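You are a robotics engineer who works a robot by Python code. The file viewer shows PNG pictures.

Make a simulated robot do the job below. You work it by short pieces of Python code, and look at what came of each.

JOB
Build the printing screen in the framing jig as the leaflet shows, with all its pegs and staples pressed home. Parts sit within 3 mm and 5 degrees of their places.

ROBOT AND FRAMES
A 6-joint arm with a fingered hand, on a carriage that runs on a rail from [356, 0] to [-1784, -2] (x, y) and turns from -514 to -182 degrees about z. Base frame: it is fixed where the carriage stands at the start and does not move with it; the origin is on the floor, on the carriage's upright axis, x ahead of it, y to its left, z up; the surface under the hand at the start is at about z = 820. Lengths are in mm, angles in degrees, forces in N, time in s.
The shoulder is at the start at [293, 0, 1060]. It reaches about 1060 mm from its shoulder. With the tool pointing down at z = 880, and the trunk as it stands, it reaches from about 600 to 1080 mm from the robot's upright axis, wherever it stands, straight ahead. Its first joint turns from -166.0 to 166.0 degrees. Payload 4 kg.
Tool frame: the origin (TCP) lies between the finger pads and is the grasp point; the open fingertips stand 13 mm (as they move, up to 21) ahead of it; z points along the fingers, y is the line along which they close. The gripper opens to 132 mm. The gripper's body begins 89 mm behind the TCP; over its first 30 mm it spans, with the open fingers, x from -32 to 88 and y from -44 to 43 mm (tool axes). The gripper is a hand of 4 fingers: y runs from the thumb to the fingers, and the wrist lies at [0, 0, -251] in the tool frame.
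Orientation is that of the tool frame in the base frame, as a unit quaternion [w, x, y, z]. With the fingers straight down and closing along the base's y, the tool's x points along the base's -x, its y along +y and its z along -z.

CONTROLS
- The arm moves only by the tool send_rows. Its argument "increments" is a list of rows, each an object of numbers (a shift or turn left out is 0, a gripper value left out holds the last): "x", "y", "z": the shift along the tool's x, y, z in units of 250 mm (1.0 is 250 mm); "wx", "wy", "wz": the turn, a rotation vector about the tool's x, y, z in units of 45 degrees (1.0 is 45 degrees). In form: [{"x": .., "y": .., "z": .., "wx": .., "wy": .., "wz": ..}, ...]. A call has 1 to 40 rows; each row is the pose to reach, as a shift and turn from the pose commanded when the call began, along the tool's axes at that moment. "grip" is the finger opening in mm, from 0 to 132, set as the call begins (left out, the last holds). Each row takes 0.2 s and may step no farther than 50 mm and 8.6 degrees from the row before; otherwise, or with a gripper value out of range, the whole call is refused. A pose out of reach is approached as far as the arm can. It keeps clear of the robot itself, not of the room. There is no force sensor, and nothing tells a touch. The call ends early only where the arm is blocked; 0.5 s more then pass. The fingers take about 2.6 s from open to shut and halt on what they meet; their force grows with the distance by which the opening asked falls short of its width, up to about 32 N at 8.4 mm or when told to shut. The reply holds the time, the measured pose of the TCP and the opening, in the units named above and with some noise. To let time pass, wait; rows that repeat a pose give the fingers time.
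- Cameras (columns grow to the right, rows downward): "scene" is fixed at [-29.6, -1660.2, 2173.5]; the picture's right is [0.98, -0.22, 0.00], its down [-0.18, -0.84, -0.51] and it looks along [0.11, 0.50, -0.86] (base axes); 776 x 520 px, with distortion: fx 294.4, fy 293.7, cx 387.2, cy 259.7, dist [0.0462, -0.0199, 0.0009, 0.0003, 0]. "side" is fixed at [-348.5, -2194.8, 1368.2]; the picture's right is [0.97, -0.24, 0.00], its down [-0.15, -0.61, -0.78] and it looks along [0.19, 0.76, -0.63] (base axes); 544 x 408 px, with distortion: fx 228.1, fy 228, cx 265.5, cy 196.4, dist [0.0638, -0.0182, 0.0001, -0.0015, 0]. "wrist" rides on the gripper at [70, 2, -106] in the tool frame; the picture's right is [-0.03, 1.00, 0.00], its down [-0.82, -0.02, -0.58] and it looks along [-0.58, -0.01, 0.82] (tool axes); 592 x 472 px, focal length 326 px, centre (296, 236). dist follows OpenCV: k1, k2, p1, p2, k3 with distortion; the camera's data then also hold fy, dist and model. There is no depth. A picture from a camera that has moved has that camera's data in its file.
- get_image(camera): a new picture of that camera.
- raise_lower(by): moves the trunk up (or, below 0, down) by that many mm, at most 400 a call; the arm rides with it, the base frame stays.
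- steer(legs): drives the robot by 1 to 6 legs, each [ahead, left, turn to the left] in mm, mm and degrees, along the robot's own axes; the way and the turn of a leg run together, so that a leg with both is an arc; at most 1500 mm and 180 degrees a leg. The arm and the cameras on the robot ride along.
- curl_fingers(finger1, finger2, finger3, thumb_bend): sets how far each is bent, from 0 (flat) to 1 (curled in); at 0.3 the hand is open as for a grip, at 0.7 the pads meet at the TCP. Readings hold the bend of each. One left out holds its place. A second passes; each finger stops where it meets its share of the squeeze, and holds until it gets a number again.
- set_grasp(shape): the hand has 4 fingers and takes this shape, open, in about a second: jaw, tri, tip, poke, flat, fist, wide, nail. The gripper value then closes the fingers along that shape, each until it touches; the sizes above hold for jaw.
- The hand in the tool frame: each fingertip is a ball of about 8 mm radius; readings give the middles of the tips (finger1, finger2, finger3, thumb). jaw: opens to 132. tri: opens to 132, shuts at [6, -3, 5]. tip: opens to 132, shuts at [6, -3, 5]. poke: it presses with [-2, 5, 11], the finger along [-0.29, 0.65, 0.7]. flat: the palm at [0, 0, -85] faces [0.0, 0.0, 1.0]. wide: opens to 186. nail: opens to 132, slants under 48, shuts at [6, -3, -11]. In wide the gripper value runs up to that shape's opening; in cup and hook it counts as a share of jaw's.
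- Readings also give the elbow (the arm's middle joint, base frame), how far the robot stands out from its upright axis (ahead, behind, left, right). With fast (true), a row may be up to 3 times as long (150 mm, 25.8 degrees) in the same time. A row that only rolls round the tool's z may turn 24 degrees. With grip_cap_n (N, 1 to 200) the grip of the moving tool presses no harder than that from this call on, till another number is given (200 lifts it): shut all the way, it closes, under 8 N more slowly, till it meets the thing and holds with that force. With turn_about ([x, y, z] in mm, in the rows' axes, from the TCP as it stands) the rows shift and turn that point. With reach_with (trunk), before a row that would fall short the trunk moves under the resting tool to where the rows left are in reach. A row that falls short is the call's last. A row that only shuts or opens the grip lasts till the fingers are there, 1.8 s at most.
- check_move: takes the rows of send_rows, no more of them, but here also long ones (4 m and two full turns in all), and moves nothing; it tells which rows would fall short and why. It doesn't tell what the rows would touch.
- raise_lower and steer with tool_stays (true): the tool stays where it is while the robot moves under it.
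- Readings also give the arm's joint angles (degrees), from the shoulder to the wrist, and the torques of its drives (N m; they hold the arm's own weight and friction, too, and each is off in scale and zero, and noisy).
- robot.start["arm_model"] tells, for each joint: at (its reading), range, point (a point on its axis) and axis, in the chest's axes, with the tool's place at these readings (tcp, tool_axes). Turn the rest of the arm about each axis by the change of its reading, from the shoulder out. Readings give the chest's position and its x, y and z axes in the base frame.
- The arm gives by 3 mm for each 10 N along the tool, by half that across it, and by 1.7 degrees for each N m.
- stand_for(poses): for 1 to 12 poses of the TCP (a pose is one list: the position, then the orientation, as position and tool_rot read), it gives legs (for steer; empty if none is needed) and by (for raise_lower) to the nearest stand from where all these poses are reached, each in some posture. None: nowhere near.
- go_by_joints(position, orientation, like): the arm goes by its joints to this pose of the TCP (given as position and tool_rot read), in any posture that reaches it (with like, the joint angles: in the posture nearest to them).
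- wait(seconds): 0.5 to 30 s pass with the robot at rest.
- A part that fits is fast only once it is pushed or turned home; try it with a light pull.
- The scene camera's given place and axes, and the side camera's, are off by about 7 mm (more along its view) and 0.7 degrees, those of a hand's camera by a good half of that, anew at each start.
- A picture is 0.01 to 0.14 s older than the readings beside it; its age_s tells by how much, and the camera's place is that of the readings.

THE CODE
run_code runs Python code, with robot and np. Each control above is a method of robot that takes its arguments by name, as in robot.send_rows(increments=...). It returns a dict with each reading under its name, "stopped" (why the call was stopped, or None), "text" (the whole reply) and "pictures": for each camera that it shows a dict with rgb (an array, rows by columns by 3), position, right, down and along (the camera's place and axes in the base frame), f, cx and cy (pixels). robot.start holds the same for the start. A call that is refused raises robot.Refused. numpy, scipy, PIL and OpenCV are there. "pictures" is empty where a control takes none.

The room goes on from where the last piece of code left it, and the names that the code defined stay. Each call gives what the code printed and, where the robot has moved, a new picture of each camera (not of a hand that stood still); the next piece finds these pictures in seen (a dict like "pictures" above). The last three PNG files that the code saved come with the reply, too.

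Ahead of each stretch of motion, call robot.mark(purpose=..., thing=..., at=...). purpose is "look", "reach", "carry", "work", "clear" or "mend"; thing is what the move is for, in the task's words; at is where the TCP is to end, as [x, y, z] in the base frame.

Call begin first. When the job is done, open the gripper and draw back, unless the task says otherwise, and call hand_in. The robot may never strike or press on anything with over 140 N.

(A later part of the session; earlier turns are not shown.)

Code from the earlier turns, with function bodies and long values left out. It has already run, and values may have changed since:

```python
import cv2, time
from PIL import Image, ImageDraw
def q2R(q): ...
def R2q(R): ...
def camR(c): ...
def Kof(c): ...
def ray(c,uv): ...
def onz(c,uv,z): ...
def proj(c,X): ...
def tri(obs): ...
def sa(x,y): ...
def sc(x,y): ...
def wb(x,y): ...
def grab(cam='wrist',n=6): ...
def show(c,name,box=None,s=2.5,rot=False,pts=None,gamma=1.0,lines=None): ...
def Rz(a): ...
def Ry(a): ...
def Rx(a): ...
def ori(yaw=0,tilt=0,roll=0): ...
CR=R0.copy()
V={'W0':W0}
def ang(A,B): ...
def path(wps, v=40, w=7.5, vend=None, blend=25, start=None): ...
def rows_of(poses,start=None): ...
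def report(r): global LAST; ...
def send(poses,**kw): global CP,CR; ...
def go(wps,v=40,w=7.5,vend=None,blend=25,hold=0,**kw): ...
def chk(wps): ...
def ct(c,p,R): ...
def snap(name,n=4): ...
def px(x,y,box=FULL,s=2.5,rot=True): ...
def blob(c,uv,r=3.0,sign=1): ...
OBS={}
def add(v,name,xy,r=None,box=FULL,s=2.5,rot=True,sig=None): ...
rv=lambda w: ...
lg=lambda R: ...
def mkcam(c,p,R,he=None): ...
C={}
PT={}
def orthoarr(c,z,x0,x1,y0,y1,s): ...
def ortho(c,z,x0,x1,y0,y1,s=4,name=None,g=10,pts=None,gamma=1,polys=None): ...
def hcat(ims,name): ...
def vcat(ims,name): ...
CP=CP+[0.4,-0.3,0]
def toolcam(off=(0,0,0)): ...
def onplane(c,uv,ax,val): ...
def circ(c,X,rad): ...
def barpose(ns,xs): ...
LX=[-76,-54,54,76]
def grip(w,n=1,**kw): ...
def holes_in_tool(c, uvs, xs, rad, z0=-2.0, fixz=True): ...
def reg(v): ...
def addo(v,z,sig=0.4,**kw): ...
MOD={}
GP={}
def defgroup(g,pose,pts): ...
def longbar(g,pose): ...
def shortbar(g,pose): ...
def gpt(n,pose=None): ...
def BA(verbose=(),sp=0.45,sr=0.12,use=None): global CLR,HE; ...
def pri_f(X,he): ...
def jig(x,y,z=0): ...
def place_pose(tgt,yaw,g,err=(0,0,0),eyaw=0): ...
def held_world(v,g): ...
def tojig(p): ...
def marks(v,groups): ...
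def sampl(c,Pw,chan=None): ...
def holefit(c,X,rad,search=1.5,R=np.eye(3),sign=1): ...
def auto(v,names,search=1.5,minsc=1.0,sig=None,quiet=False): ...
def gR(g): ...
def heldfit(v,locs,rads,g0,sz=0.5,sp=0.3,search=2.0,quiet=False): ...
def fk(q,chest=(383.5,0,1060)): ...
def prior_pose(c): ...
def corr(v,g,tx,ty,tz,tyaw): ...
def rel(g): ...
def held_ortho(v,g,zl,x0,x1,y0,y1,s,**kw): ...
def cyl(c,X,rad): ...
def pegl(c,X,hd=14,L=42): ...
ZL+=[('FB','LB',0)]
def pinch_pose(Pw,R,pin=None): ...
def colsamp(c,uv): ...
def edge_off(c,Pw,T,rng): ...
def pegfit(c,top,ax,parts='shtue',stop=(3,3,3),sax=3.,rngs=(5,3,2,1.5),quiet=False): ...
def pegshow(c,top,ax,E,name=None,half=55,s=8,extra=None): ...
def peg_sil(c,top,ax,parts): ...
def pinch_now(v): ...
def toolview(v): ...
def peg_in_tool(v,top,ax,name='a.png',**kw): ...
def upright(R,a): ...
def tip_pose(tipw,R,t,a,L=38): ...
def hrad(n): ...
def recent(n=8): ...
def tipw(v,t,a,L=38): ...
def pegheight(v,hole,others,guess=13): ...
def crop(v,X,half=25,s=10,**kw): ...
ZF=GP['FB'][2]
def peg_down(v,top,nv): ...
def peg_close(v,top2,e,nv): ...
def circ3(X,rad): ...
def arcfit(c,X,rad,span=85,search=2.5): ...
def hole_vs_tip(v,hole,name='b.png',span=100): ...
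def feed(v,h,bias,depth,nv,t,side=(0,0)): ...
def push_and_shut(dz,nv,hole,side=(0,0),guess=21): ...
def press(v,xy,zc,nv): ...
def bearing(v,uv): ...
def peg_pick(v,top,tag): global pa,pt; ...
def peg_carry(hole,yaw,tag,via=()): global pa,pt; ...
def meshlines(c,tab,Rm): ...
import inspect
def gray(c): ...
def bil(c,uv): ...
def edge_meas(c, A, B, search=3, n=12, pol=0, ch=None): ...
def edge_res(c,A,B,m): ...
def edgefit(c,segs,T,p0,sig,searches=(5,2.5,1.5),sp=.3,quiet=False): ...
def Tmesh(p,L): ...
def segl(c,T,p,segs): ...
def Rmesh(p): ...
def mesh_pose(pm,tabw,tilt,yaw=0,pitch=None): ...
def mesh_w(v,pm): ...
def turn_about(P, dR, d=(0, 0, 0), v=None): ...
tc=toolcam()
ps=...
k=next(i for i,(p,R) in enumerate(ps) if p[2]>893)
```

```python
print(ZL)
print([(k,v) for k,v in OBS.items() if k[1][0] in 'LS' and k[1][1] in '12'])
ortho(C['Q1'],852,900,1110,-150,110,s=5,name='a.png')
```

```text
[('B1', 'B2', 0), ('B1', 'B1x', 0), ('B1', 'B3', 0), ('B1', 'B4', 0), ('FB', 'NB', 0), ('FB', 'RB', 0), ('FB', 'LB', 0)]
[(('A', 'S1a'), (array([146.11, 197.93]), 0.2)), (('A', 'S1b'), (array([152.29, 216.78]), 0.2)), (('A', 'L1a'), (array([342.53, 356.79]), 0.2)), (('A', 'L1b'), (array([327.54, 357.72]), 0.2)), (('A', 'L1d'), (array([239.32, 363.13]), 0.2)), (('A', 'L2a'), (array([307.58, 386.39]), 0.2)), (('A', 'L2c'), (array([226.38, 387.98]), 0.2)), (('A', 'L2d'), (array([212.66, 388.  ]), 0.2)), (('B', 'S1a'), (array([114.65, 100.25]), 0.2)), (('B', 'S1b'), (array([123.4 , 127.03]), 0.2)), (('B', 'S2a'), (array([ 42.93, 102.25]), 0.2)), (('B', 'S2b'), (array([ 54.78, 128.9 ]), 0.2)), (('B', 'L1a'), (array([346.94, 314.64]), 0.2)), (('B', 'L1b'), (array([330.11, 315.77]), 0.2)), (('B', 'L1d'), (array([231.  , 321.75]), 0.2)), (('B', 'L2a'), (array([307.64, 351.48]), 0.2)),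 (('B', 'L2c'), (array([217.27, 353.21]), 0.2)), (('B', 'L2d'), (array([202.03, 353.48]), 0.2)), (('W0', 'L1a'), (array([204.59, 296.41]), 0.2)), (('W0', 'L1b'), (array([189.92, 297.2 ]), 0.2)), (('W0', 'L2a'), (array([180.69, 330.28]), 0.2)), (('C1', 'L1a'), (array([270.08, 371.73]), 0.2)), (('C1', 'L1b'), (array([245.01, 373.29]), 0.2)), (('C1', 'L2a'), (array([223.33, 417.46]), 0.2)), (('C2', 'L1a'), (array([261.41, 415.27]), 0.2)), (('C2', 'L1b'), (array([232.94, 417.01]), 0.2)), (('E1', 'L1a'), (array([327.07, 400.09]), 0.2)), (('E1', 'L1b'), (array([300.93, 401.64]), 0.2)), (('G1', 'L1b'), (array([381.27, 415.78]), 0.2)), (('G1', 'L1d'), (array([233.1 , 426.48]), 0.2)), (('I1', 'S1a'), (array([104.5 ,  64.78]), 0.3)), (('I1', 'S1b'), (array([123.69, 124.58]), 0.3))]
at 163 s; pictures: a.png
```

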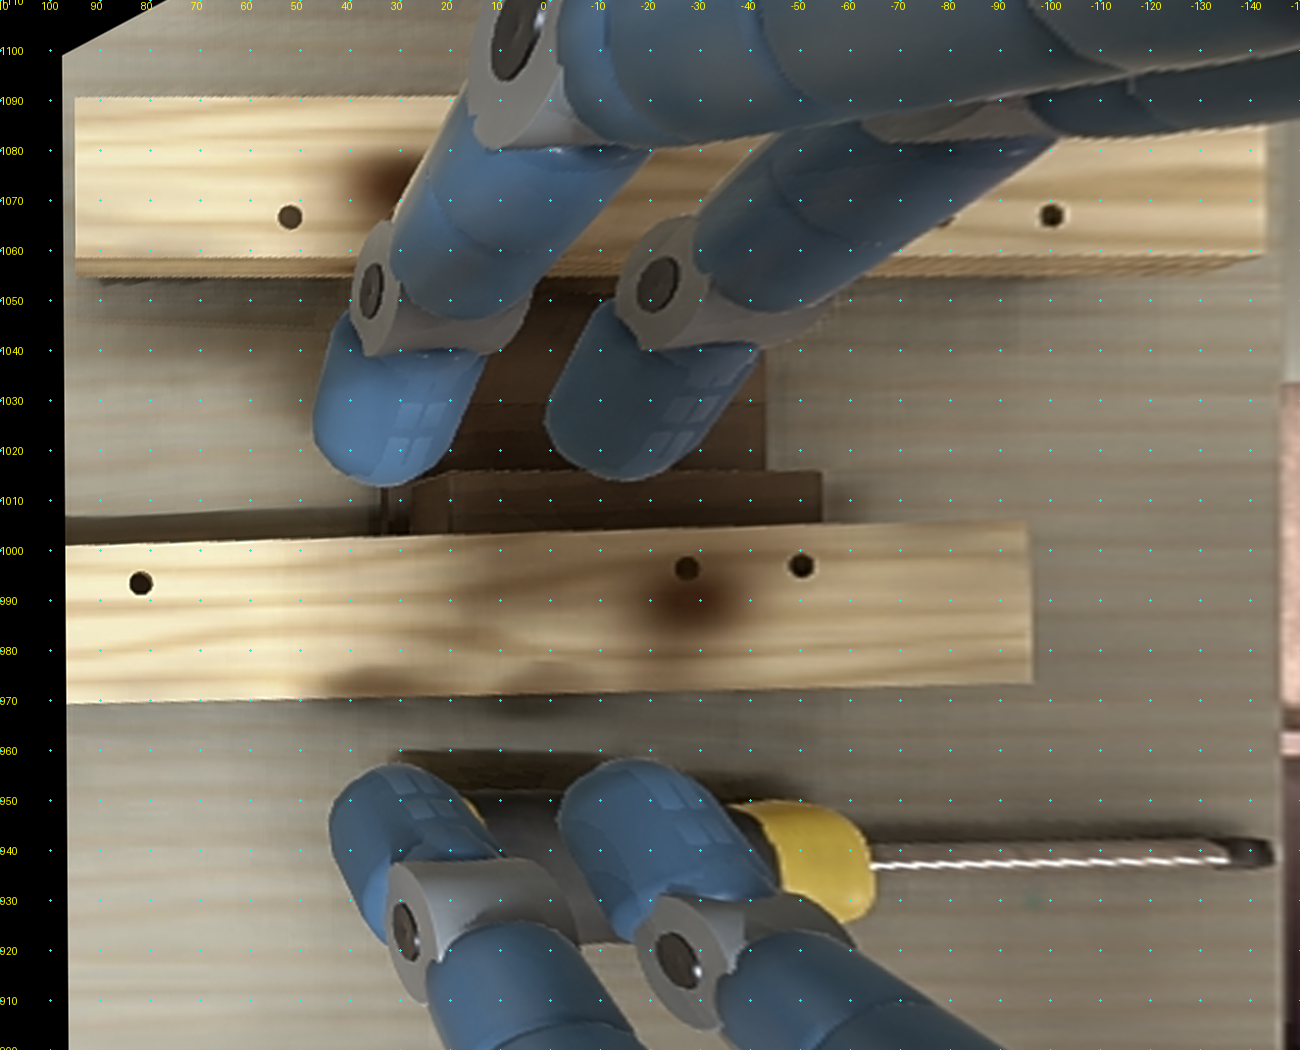

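```python
print(LX)
def lstrip(g,pose): defgroup(g,pose,{g+k:(x,0,0) for k,x in zip('abcd',LX)})
lstrip('L1',[994.7,27.6,852,-88.6]); lstrip('L2',[1066.8,-24,852,-89.8])
for n in list(PT):
    if n in MOD: del PT[n]
ZL.append(('L1','L2',0))
auto('Q1',['L1b','L1c','L1d','L2a','L2d'],search=2.5)
BA(verbose=['Q1'],sp=.5,sr=.07,use=recent(4))
print(GP['L1'],GP['L2'],V['Q1']['r']['fingertips'])
def Tgrp(p,L): return p[:3]+L@Rz(p[3]).T
c=C['Q1']
for nm,segs in [('L1 +',[((-60,8,0),(-30,8,0)),((-20,8,0),(20,8,0)),((70,8,0),(110,8,0))]),('L1 -',[((-60,-24,0),(-30,-24,0)),((-20,-24,0),(20,-24,0)),((70,-24,0),(110,-24,0))]),('end',[((119,-20,0),(119,4,0))])]:
    for s in segs:
        m=edge_meas(c,*Tgrp(GP['L1'],np.array(s,float)),search=4); X=onz(c,m[0],GP['L1'][2]); print(nm,Rz(-GP['L1'][3])@(X-GP['L1'][:3]),m[3])
```

```text
[-76, -54, 54, 76]
   L1b [-0.05  0.2 ] 5.5
   L1c [ 0.25 -1.05] 2.4
   L1d [ 0.2  -2.05] 4.3
   L2a [ 0.   -0.05] 5.2
   L2d [-0.25 -0.45] 4.4
HE delta [-3.41  1.92 -0.71 -0.06 -0.3  -0.09] sd [0.19 0.2  0.72 0.03 0.04 0.05] clr 1.34 rms 0.36
  Q1 [-0.19  0.07 -1.6   0.06 -0.04  0.04] vs cmd [-0.11  1.19 -2.14] [ 0.4  -0.04  0.3 ]
  out ('A', 'L1d') [ 0.3  -1.26]
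  out ('B', 'L1d') [ 0.36 -1.  ]
  out ('G1', 'L1d') [ 0.22 -3.24]
  out ('Q1', 'L1b') [-4.93  0.2 ]
  out ('Q1', 'L1c') [-0.15 -1.25]
  out ('Q1', 'L1d') [ 0.68 -2.18]
[993.62  27.87 850.6  -87.42] [1066.48  -24.    850.65  -89.93] [[17.6, 29.7, 5.6], [-18.3, 28.9, 5.3], [-17.9, -28.8, 4.8], [18.0, -28.7, 4.8]]
L1 + [-45.88   9.69   0.  ] 88.45120482213459
L1 + [-1.38  9.14  0.  ] 56.35486805611325
L1 + [88.91  7.83  0.  ] 33.167649732035244
L1 - [-46.07 -22.23   0.  ] 32.99201659185717
L1 - [ -1.51 -23.02   0.  ] 19.898793244591655
L1 - [ 89.05 -25.04   0.  ] 29.590480260210693
end [123.08  -8.06   0.  ] 29.267682626082088
at 163 s; pictures: none, as the robot has not moved
```

```python
for n in ['L1a','L1b','L1c','L1d','L2a','L2b','L2c','L2d']: del MOD[n]
ZL.pop()
BA(verbose=['Q1'],sp=.5,sr=.07,use=recent(4)|{'C1','C2','E1','G1'})
for n in ['L1a','L1b','L1c','L1d','L2a','L2c','L2d']: print(n,PT.get(n),[k[0] for k in OBS if k[1]==n])
a=show(V['B'],'a.png',box=(180,270,400,380),s=6,rot=True)
b=show(V['G1'],'b.png',s=2.2,rot=True)
```

```text
HE delta [-3.43  2.1  -0.78  0.03 -0.29 -0.1 ] sd [0.19 0.2  0.73 0.03 0.04 0.05] clr 1.40 rms 0.16
  Q1 [-0.3   0.14 -0.29  0.02  0.02 -0.02] vs cmd [-0.23  1.26 -0.83] [0.36 0.01 0.24]
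L1a [992.49 103.76 848.77] ['A', 'B', 'W0', 'C1', 'C2', 'E1']
L1b [993.09  81.74 849.47] ['A', 'B', 'W0', 'C1', 'C2', 'E1', 'G1', 'Q1']
L1c None ['Q1']
L1d [996.3  -48.18 853.81] ['A', 'B', 'G1', 'Q1']
L2a [1066.31   51.97  851.34] ['A', 'B', 'W0', 'C1', 'Q1']
L2c [1065.42  -77.96  852.21] ['A', 'B']
L2d [1066.5  -100.39  851.44] ['A', 'B', 'Q1']
at 163 s; pictures: a.png, b.png
```

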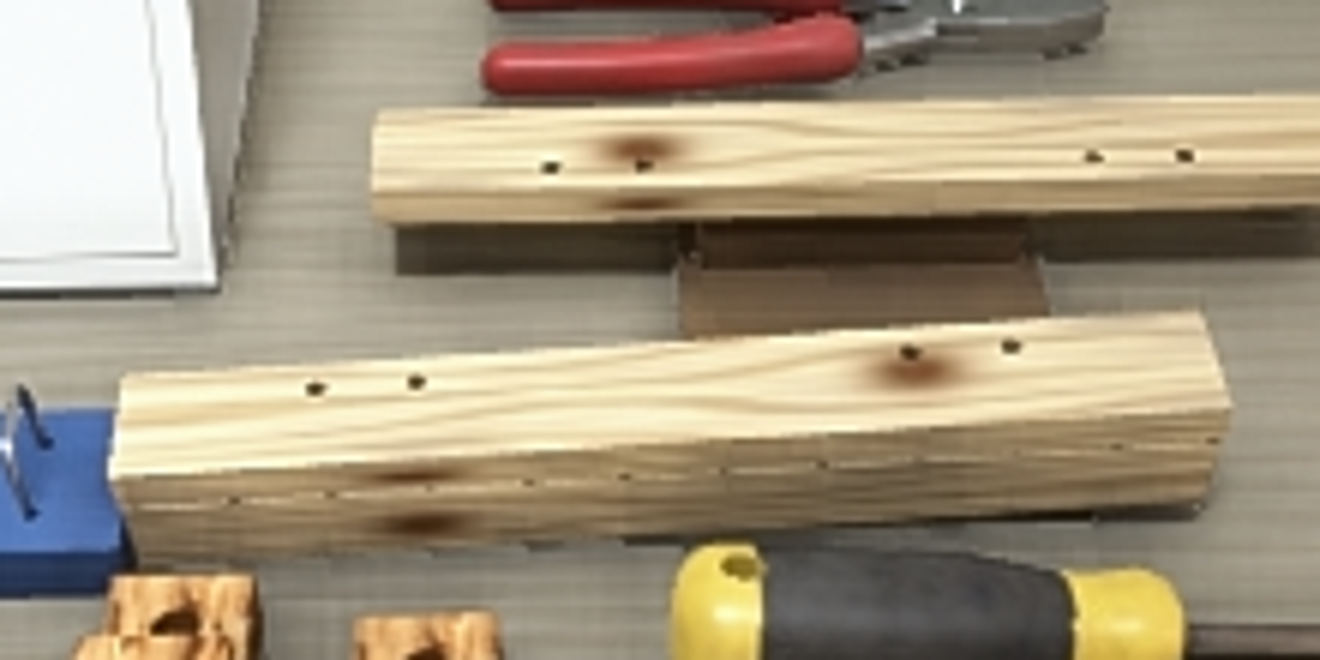

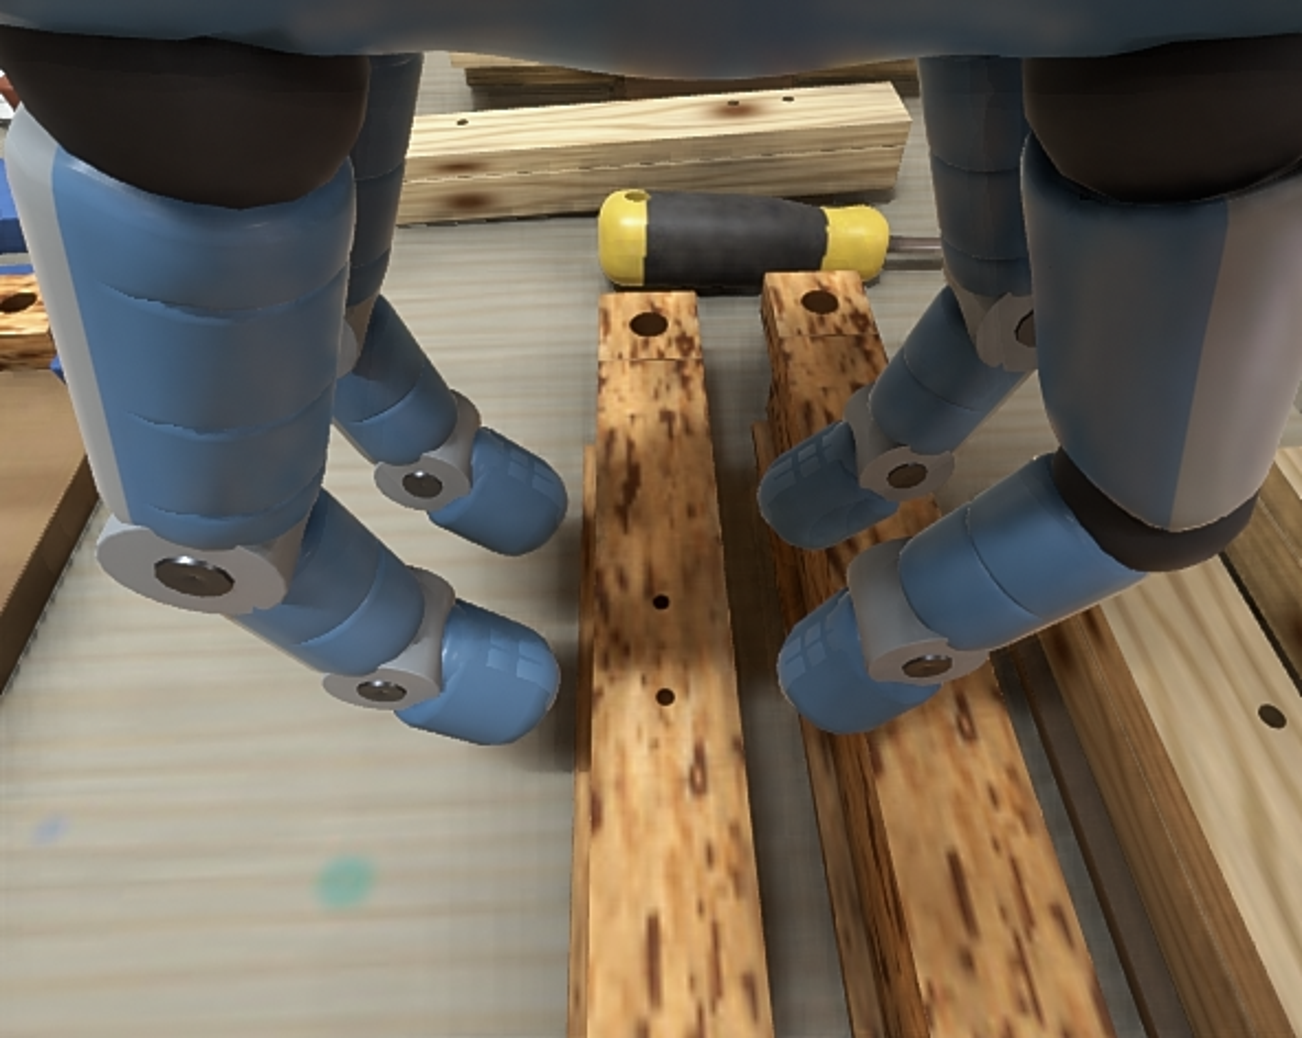

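```python
a_,d_=PT['L1a'],PT['L1d']; u=(d_-a_)/np.linalg.norm(d_-a_); cen=(a_+d_)/2
yv=np.cross([0,0,1],u); yv/=np.linalg.norm(yv); zv=np.cross(u,yv); RL1=np.c_[u,yv,zv]; print(cen,u,np.degrees(np.arcsin(u[2])),np.degrees(np.arctan2(u[1],u[0])))
def plane_img(c,O,U,W,u0,u1,w0,w1,s=6,name=None,g=10,gamma=1):
    uu=np.arange(u0,u1,1/s); ww=np.arange(w1,w0,-1/s)
    X=np.array(O,float)+uu[None,:,None]*np.array(U,float)+ww[:,None,None]*np.array(W,float)
    uv=proj(c,X.reshape(-1,3)).reshape(len(ww),len(uu),2).astype(np.float32)
    a=cv2.remap(np.clip(c['rgb'],0,255).astype(np.float32),uv[...,0],uv[...,1],cv2.INTER_CUBIC).clip(0,255); a=255*(a/255)**gamma
    im=Image.fromarray(a.astype(np.uint8)); d=ImageDraw.Draw(im)
    for w in range(int(np.ceil(w0/g))*g,int(w1)+1,g):
        d.text((0,(w1-w)*s-5),str(w),fill=(255,0,255))
        for x in range(int(np.ceil(u0/g))*g,int(u1)+1,g):
            p,q=(x-u0)*s,(w1-w)*s; d.line([p-1,q,p+1,q],fill=(0,255,255));d.line([p,q-1,p,q+1],fill=(0,255,255))
    for x in range(int(np.ceil(u0/g))*g,int(u1)+1,g): d.text(((x-u0)*s-6,0),str(x),fill=(255,0,255))
    if name: im.save(name)
    return im
ims=[plane_img(C[v],cen-24*yv,u,zv,-130,130,-35,8,s=5.5) for v in ['B','C1','G1','N7']]
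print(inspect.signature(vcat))
W=Image.new('RGB',(ims[0].width,sum(i.height for i in ims)));y=0
for i in ims: W.paste(i,(0,y));y+=i.height
W.save('a.png')
c=C['Q1']; 
def TL(L): return cen+np.array(L,float)@RL1.T
for nm,segs in [('L1 +',[((-60,8,0),(-30,8,0)),((-20,8,0),(20,8,0)),((70,8,0),(110,8,0))]),('L1 -',[((-60,-24,0),(-30,-24,0)),((-20,-24,0),(20,-24,0)),((70,-24,0),(110,-24,0))]),('end',[((119,-20,0),(119,4,0))])]:
    for s in segs:
        m=edge_meas(c,*TL(s),search=4); d=ray(c,m[0])[0]; X=c['position']+d*((cen-c['position'])@zv)/(d@zv); print(nm,RL1.T@(X-cen),m[3])
```

```text
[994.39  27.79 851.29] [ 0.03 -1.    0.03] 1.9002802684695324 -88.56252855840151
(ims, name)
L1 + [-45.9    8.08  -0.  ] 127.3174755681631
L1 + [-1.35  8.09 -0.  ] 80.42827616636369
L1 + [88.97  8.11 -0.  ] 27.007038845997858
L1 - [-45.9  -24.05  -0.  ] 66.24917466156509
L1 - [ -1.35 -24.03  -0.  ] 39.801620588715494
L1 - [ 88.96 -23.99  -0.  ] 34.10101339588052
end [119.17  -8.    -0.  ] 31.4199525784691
at 163 s; pictures: a.png
```

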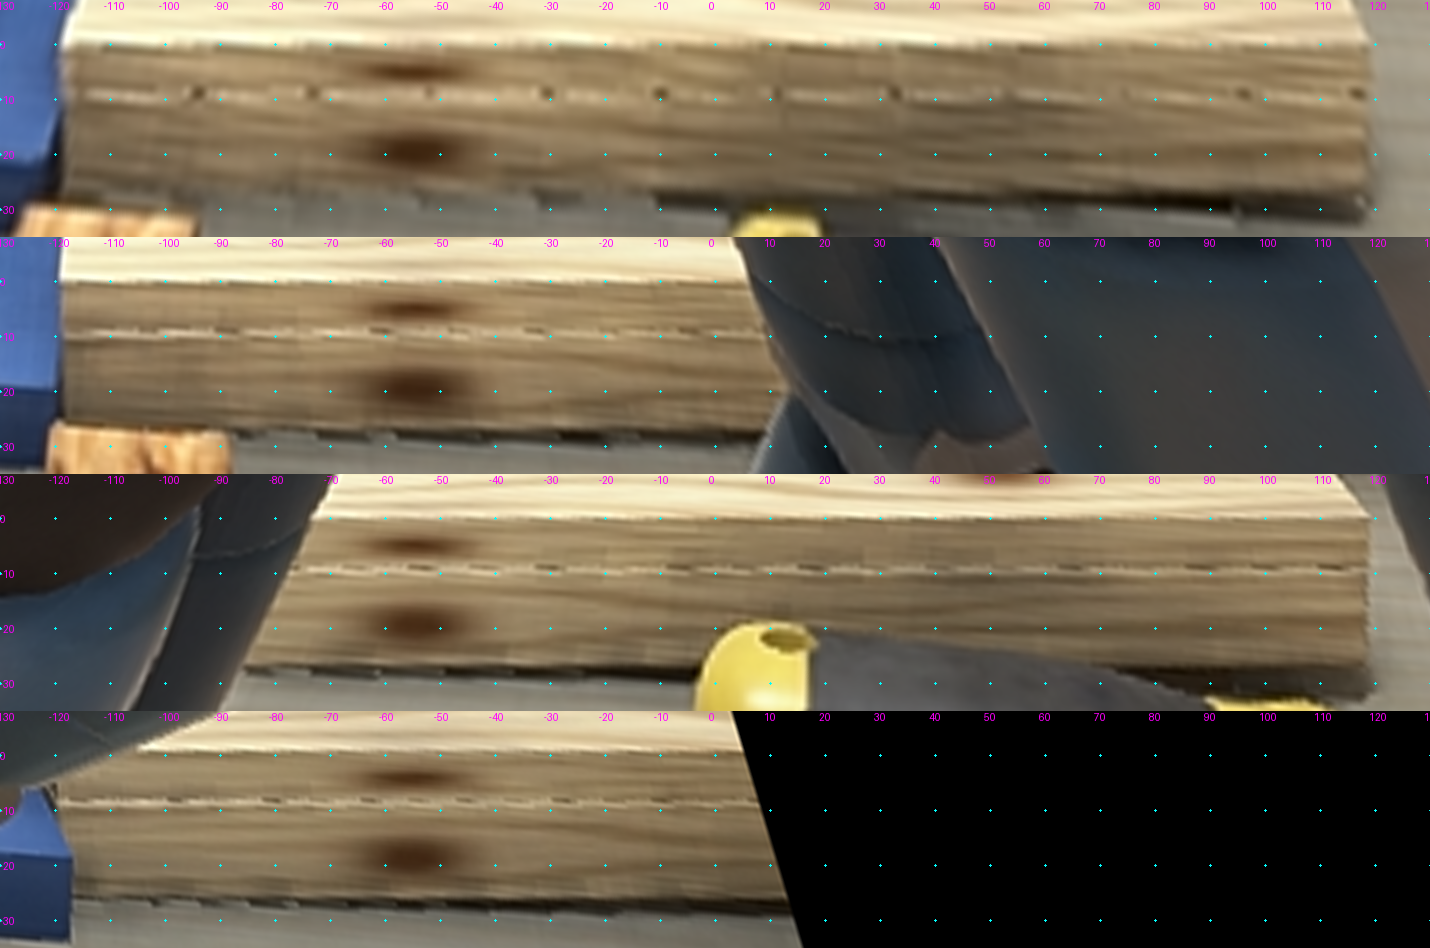

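```python
for v in ['C4','C5','E2','E3','G2','G3','I2','I3']: print(v,V[v]['r']['gripper_width'],V[v]['r']['fingertips'])
err=C['Q1']['tp']-CP; print(err)
Rg=ori(-88.56-0.24,1.9); tgt=TL([0,-8,2.3])
p=tgt-err*[1,1,.5]; print(p)
r=go([(np.r_[p[:2],880],Rg),(p,Rg)],v=14,vend=3,blend=5,hold=1,grip=38.5)
print(r['fingertips'])
snap('Q2',4);reg('Q2')
LS=np.array([(-54,0,0),(54,0,0),(76,0,0)])
gq=heldfit('Q2',LS,[2.45]*3,np.r_[0,8,2.3,0,0],sz=1,sp=.4,search=3)
tv=toolview('Q2'); show(tv,'a.png',s=2.2,rot=True,pts=proj(tv,gq[:3]+LS@gR(gq).T),lines=[proj(tv,gq[:3]+np.array([(-60,8,0),(119,8,0),(119,-24,0),(-60,-24,0)])@gR(gq).T)])
```

```text
C4 37.1 [[18.1, 27.2, 7.0], [-17.7, 27.2, 6.8], [-17.7, -25.4, 5.0], [18.1, -27.2, 4.3]]
C5 25.2 [[17.5, 19.7, 4.9], [-18.6, 19.5, 4.9], [-18.3, -18.6, 4.1], [18.3, -18.8, 4.7]]
E2 41.3 [[18.3, 28.3, 4.9], [-17.4, 28.0, 4.5], [-18.4, -28.2, 4.1], [17.9, -27.4, 4.9]]
E3 30.0 [[17.3, 18.7, 3.6], [-18.4, 18.9, 3.7], [-17.6, -20.1, 3.5], [17.8, -20.6, 2.4]]
G2 36.7 [[17.9, 26.1, 5.0], [-18.0, 25.2, 5.5], [-18.0, -24.7, 4.7], [18.0, -26.4, 4.9]]
G3 26.9 [[18.2, 19.7, 5.0], [-18.1, 18.7, 3.0], [-18.1, -20.2, 4.4], [17.0, -19.0, 3.4]]
I2 38.6 [[17.9, 25.9, 5.2], [-17.7, 27.3, 5.5], [-17.9, -27.3, 5.1], [18.1, -27.0, 4.8]]
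I3 27.3 [[18.4, 19.2, 4.7], [-18.6, 19.2, 4.0], [-18.1, -19.5, 3.7], [18.8, -18.7, 3.7]]
[-0.23  1.26 -0.83]
[986.62  26.41 854.  ]
t 164.2 cmd [986.62  26.41 854.  ] meas-cmd [0.58 1.19 1.6 ] rot [ 0.12 -0.14  0.1 ] grip 39.5 stopped None
  joints [-3.4, 41.7, 0.0, 94.2, -2.6, 44.1, 4.0] torq [0.31, -23.23, -1.47, -5.91, -0.24, 0.06, 0.06]
[[18.3, 27.4, 4.8], [-17.2, 27.2, 5.1], [-17.5, -25.9, 5.0], [18.0, -27.5, 4.9]]
Q2 cam in cmd tool [  72.09    2.36 -108.85] [-0.1   0.09  0.06]
Q2 held xyz,yaw,pitch [ 0.48  7.68  4.28 -0.25  0.25] res [-0.01 -0.02  0.05  0.11 -0.04 -0.05] score [5.53 2.25 4.12]
at 164 s; pictures: scene, wrist, side, a.png
```

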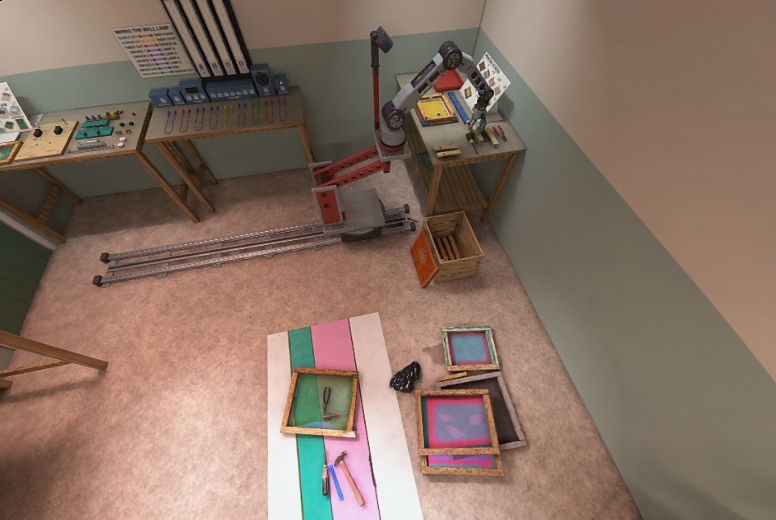

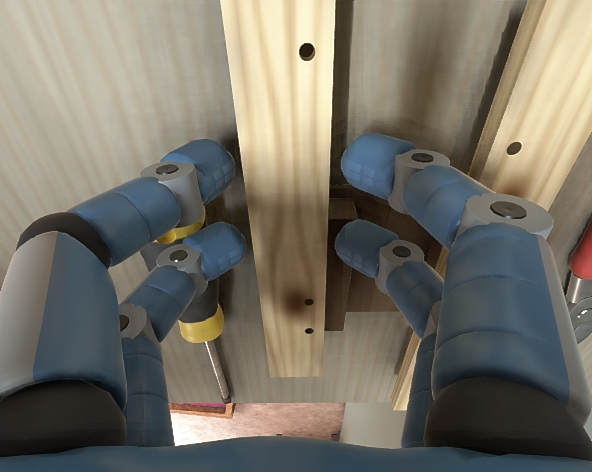

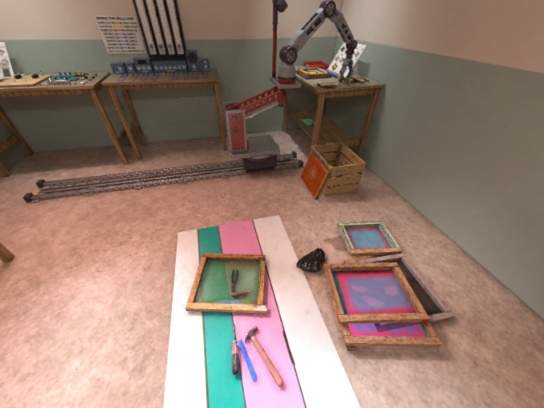

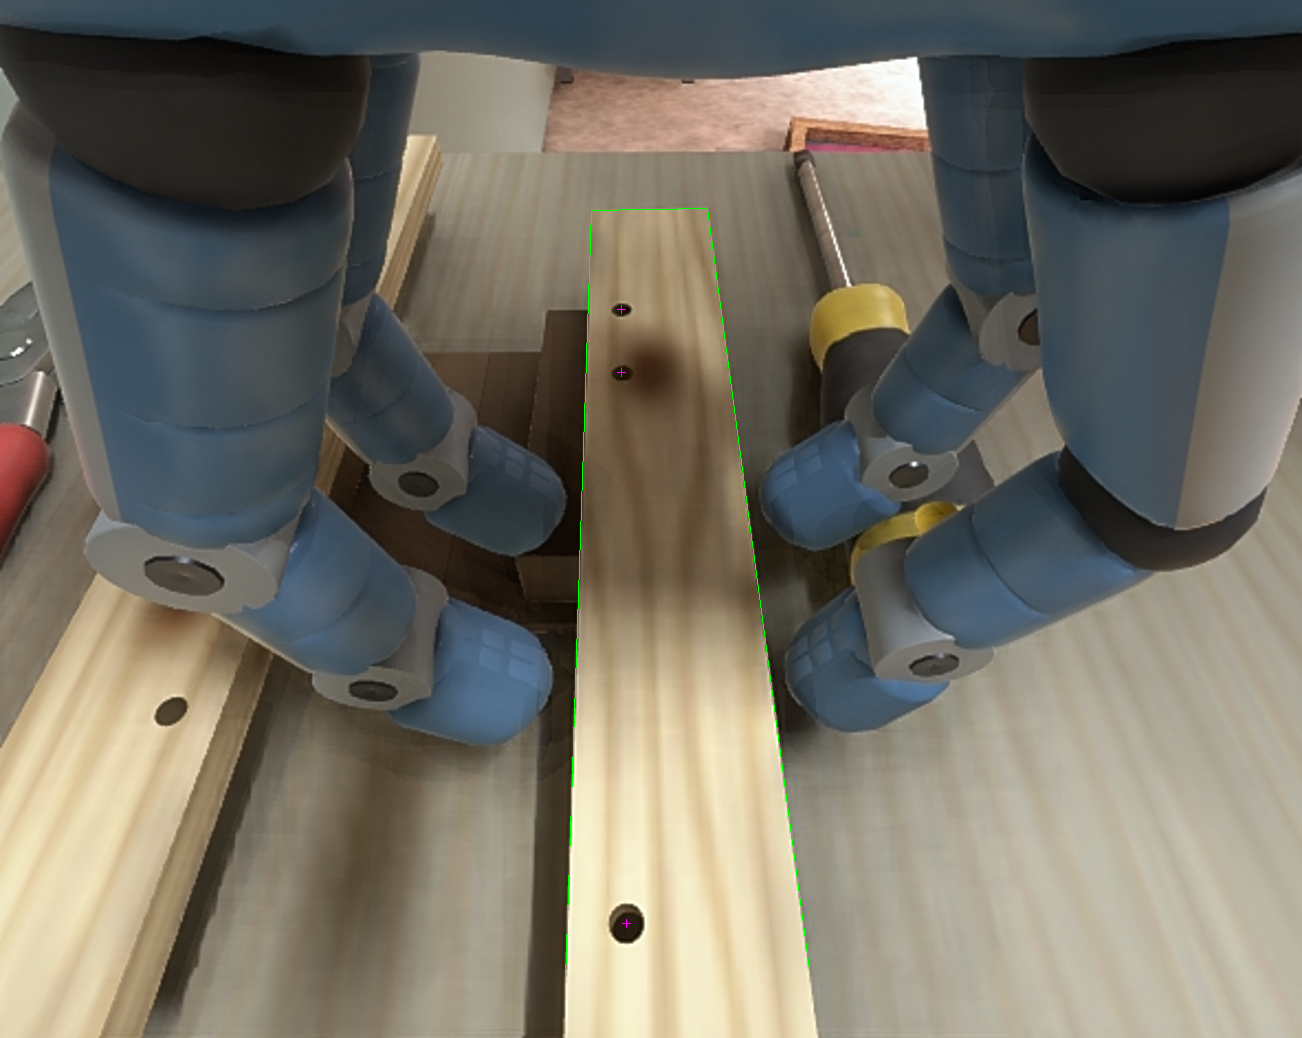

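```python
r=go([(CP+[-0.2,0,-2.2],None)],v=3,vend=2,hold=1); print(r['fingertips'])
grip(18,3,grip_cap_n=7); grip(18,2,grip_cap_n=18)
snap('Q3',3);reg('Q3')
gq=heldfit('Q3',LS,[2.45]*3,np.r_[0.5,8,2.1,0,0.2],sz=1,sp=.4,search=3)
robot.mark(purpose='carry',thing='long strip',at=[883,346,873])
r=go([(CP+[0,-1,22],None)],v=8,vend=6,hold=0); print(r['fingertips'])
snap('Q4',3);reg('Q4')
gq=heldfit('Q4',LS,[2.45]*3,gq,sz=1,sp=.4,search=3)
tv=toolview('Q4'); show(tv,'a.png',s=2.2,rot=True,pts=proj(tv,gq[:3]+LS@gR(gq).T),lines=[proj(tv,gq[:3]+np.array([(-60,8,0),(119,8,0),(119,-24,0),(-60,-24,0)])@gR(gq).T)])
```

```text
t 165.1 cmd [986.42  26.41 851.8 ] meas-cmd [1.48 1.39 5.4 ] rot [-0.12 -0.55  0.03] grip 39.1 stopped None
  joints [-3.5, 41.7, 0.0, 94.4, -2.9, 43.5, 4.3] torq [-0.63, -20.78, -1.08, -3.77, -0.01, 0.24, 0.04]
[[18.3, 27.4, 4.8], [-18.5, 26.0, 5.3], [-17.5, -25.9, 5.0], [18.0, -27.5, 4.9]]
t 166.3 cmd [986.42  26.41 851.8 ] meas-cmd [0.98 1.39 3.1 ] rot [-0.04 -0.63  0.11] grip 28.3 stopped None
  joints [-3.5, 41.7, 0.0, 94.3, -2.9, 43.4, 4.3] torq [0.28, -19.98, -1.46, -3.44, 0.19, 1.05, 0.01]
  tips [[18.1, 22.7, 5.1], [-17.1, 24.6, 4.5], [-17.8, -19.5, 4.6], [17.6, -20.0, 5.2]] [0.61, 0.61, 0.63, 0.62]
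t 167.0 cmd [986.42  26.41 851.8 ] meas-cmd [0.78 1.49 2.8 ] rot [-0.04 -0.63  0.11] grip 27.5 stopped None
  joints [-3.4, 41.8, 0.0, 94.3, -2.8, 43.5, 4.1] torq [-0.1, -20.83, -1.4, -3.51, 0.14, 1.0, 0.04]
  tips [[18.1, 21.9, 5.0], [-17.8, 22.9, 4.0], [-19.0, -19.3, 4.0], [18.1, -18.5, 4.3]] [0.61, 0.61, 0.64, 0.62]
Q3 cam in cmd tool [  70.85    2.34 -110.11] [-0.57  0.01 -0.09]
Q3 held xyz,yaw,pitch [ 0.34 10.    3.34 -0.8   0.32] res [-0.   -0.02  0.    0.09  0.   -0.05] score [5.39 2.52 4.07]
t 168.0 cmd [986.42  25.41 873.8 ] meas-cmd [-0.12  0.39 -0.2 ] rot [ 0.2  -0.06  0.1 ] grip 27.3 stopped None
  joints [-3.2, 40.3, 0.0, 93.8, -2.4, 46.0, 3.7] torq [0.55, -25.94, -1.2, -8.14, -0.13, 0.06, 0.01]
[[18.1, 21.9, 5.0], [-17.8, 22.9, 4.0], [-19.0, -19.3, 4.0], [18.1, -18.5, 4.3]]
Q4 cam in cmd tool [  71.31    0.85 -106.12] [ 0.05  0.3  -0.07]
Q4 held xyz,yaw,pitch [ 0.24  9.85  3.77 -0.56  0.22] res [-0.   -0.01  0.    0.1  -0.   -0.08] score [5.43 2.99 4.28]
at 168 s; pictures: scene, wrist, side, a.png
```

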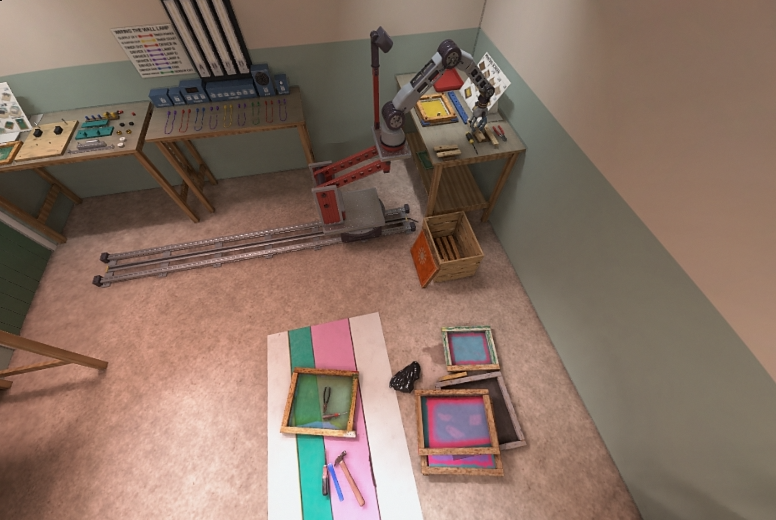

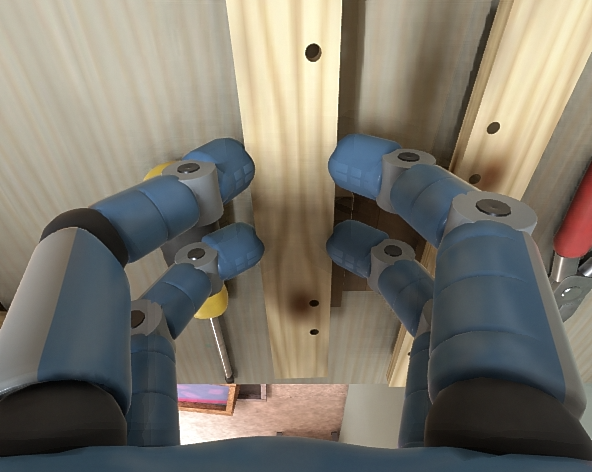

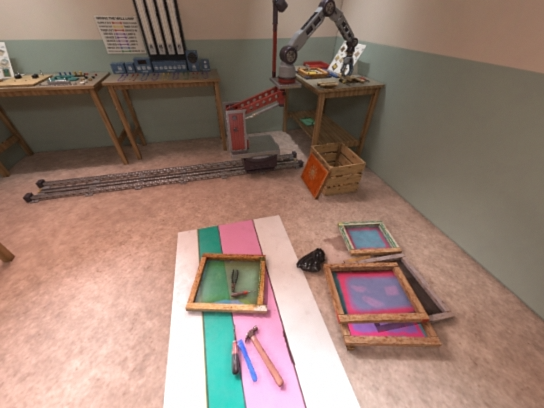

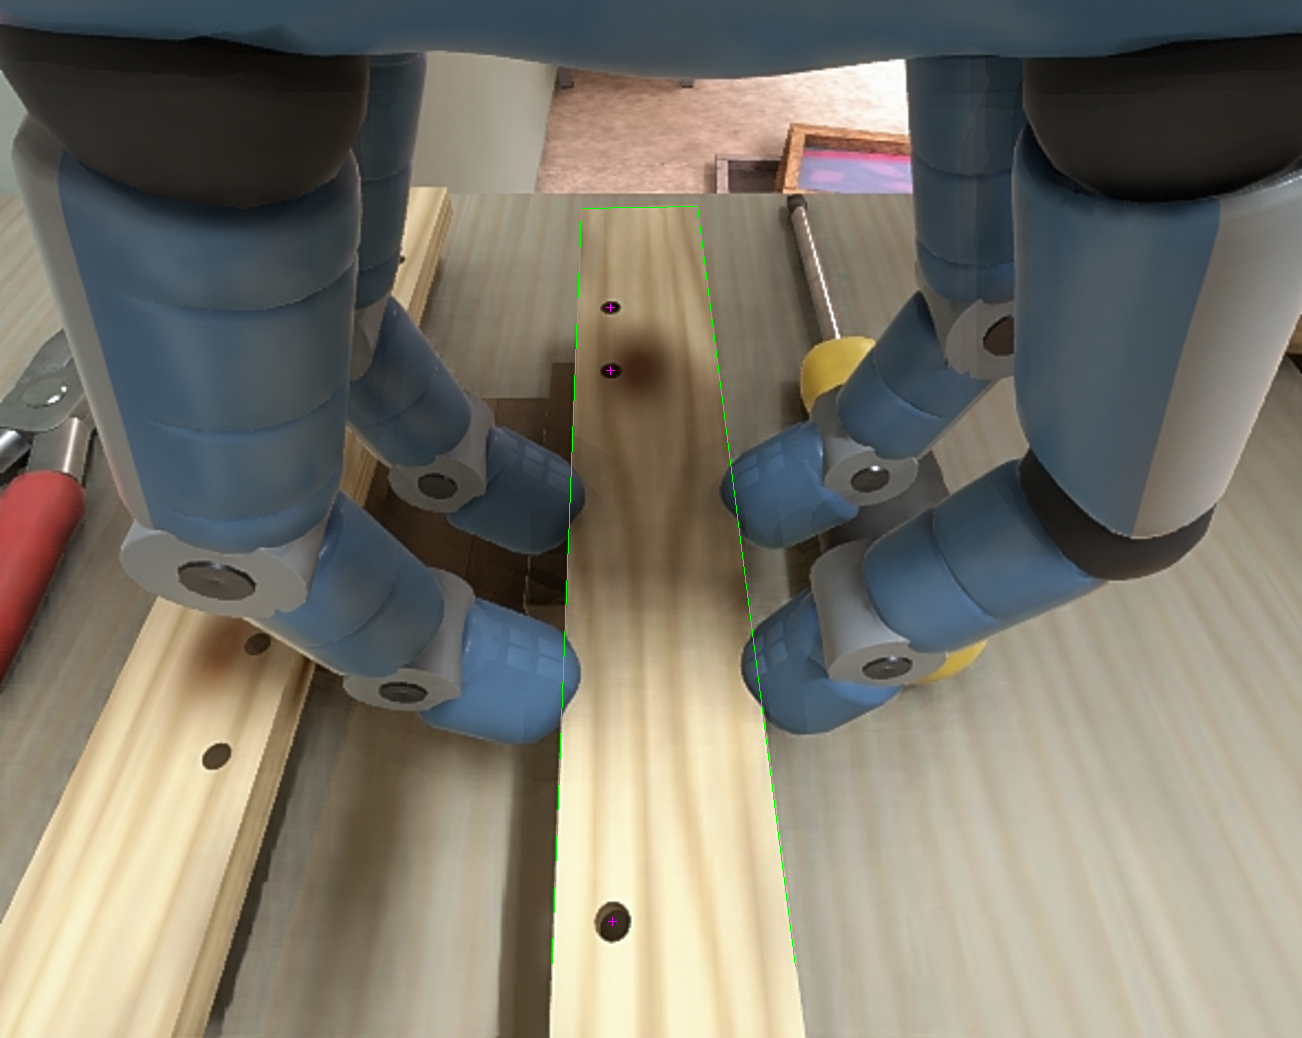

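```python
def held_pose(g,tgt,yaw,pitch=0):
    Rw=Rz(yaw)@Ry(-pitch); R=Rw@gR(g).T
    return np.array(tgt,float)-R@g[:3],R
FBc=GP['FB'].copy(); print(FBc)
ph,Rh=held_pose(gq,[FBc[0]-3,FBc[1],ZF+27+6],-89.9)
print(ph,lg(Rh@ori(-89.9).T))
r=go([(np.array([975,45,918]),Rh),(np.r_[ph[0],ph[1]-4,918],Rh),(ph,Rh)],v=32,vend=4,blend=14,hold=1)
snap('Q5',4);reg('Q5')
gq5=heldfit('Q5',LS,[2.45]*3,gq,sz=1,sp=.4,search=3)
show(C['Q5'],'a.png',s=2.2,rot=True,pts=marks('Q5',['FB','NB','RB','LB','rack']))
print(held_world('Q5',gq5))
```

```text
[891.18 346.01 861.55  90.16]
[878.32 345.87 898.65] [-0.22 -0.   -0.56]
t 171.4 cmd [878.32 345.87 898.65] meas-cmd [ 0.78  0.43 -0.15] rot [ 0.22  0.   -0.18] grip 27.3 stopped None
  joints [-35.1, 38.3, 0.0, 92.9, 0.0, 48.8, 35.7] torq [-0.25, -25.77, -1.28, -7.67, -0.1, -0.09, 0.07]
Q5 cam in cmd tool [  68.95    2.62 -106.42] [0.11 0.24 0.19]
Q5 held xyz,yaw,pitch [ 0.21  9.86  3.94 -0.56  0.11] res [ 0.   -0.01 -0.01  0.07  0.01 -0.06] score [5.6  3.53 4.36]
(array([888.39, 346.32, 894.79]), np.float64(-90.07100638403963), np.float64(-0.1351483163628586))
at 171 s; pictures: scene, wrist, side, a.png
```

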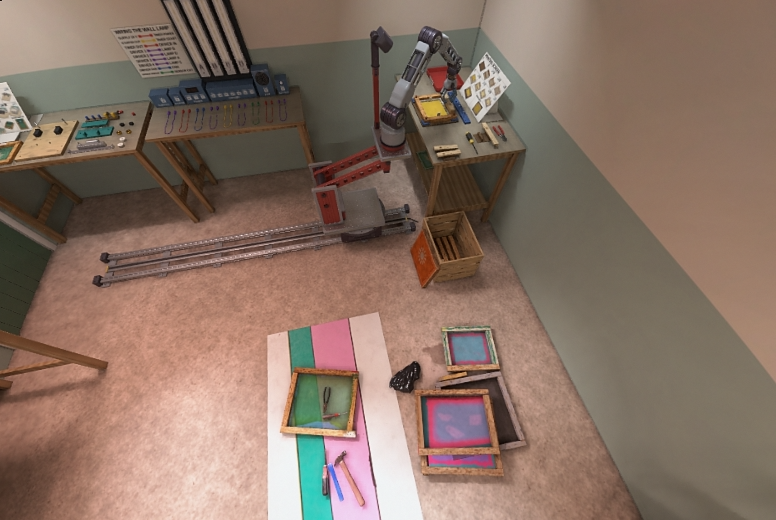

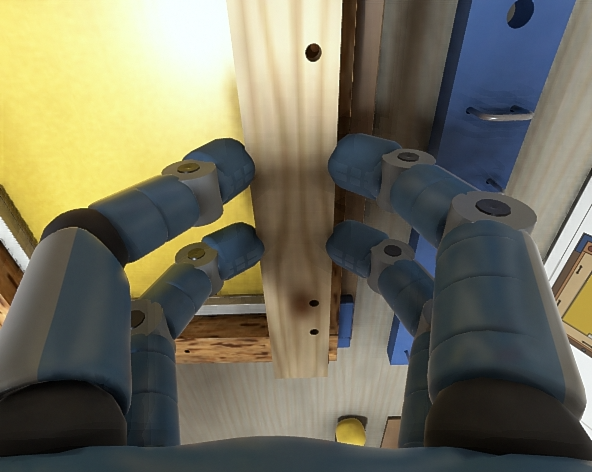

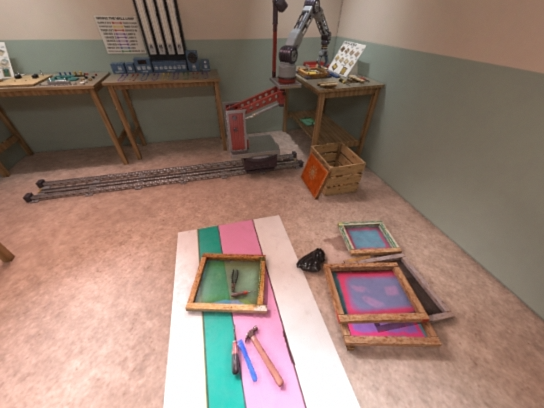

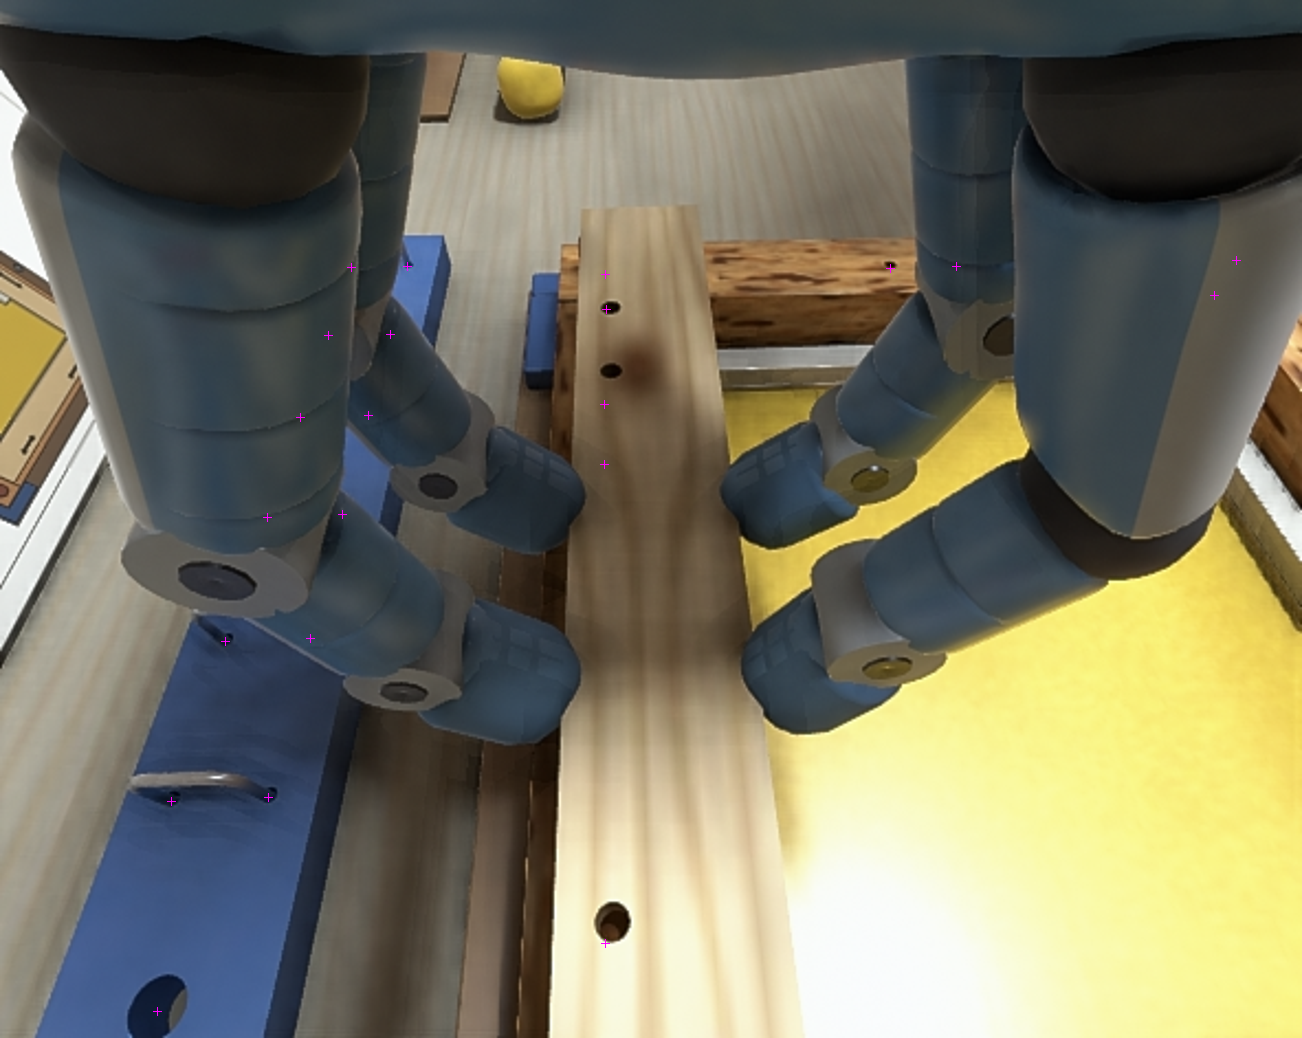

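```python
auto('Q5',['RBb','H1'],search=2.5)
BA(verbose=['Q5'],sp=.5,sr=.07,use=recent(8))
print(held_world('Q5',gq5),GP['FB'],GP['RB'],GP['LB'],GP['NB'])
c=C['Q5']
a=plane_img(c,[0,GP['RB'][1]+16,0],[1,0,0],[0,0,1],790,920,825,875,s=9)
b=plane_img(c,[0,0,GP['FB'][2]],[0,1,0],[1,0,0],190,420,885,925,s=5.08)
vcat([a,b],'a.png')
for s in [((-60,15,0),(-40,15,0)),((-35,15,0),(-22,15,0)),((45,15,0),(70,15,0)),((80,15,0),(110,15,0))]:
    P_=np.r_[GP['FB'][:3],GP['FB'][3]-180]
    m=edge_meas(c,*Tgrp(P_,np.array(s,float)),search=2.5); X=onz(c,m[0],P_[2]); print(Rz(-P_[3])@(X-P_[:3]),m[3])
```

```text
RBb [-0.35 -1.95] 4.4
   H1 [ 0.15 -0.55] 2.9
HE delta [-3.39  2.08 -0.75  0.02 -0.28 -0.08] sd [0.18 0.19 0.73 0.03 0.03 0.05] clr 1.39 rms 0.16
  Q5 [-0.02  0.46 -0.55  0.04 -0.03 -0.04] vs cmd [ 0.19  0.81 -0.47] [ 0.28  0.02 -0.21]
(array([888.37, 346.78, 894.24]), np.float64(-90.1138026732685), np.float64(-0.17589184024034907)) [891.15 345.93 861.56  90.14] [786.3  210.94 861.53  -0.  ] [ 784.91  481.85  861.59 -180.07] [679.75 346.2  861.55 -89.97]
[-50.49  14.66   0.  ] 41.722378240126446
[-28.71  14.69   0.  ] 17.886877912062918
[56.99 14.71  0.  ] 6.070956401593323
[94.34 14.65  0.  ] 11.986948110480858
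at 171 s; pictures: a.png
```

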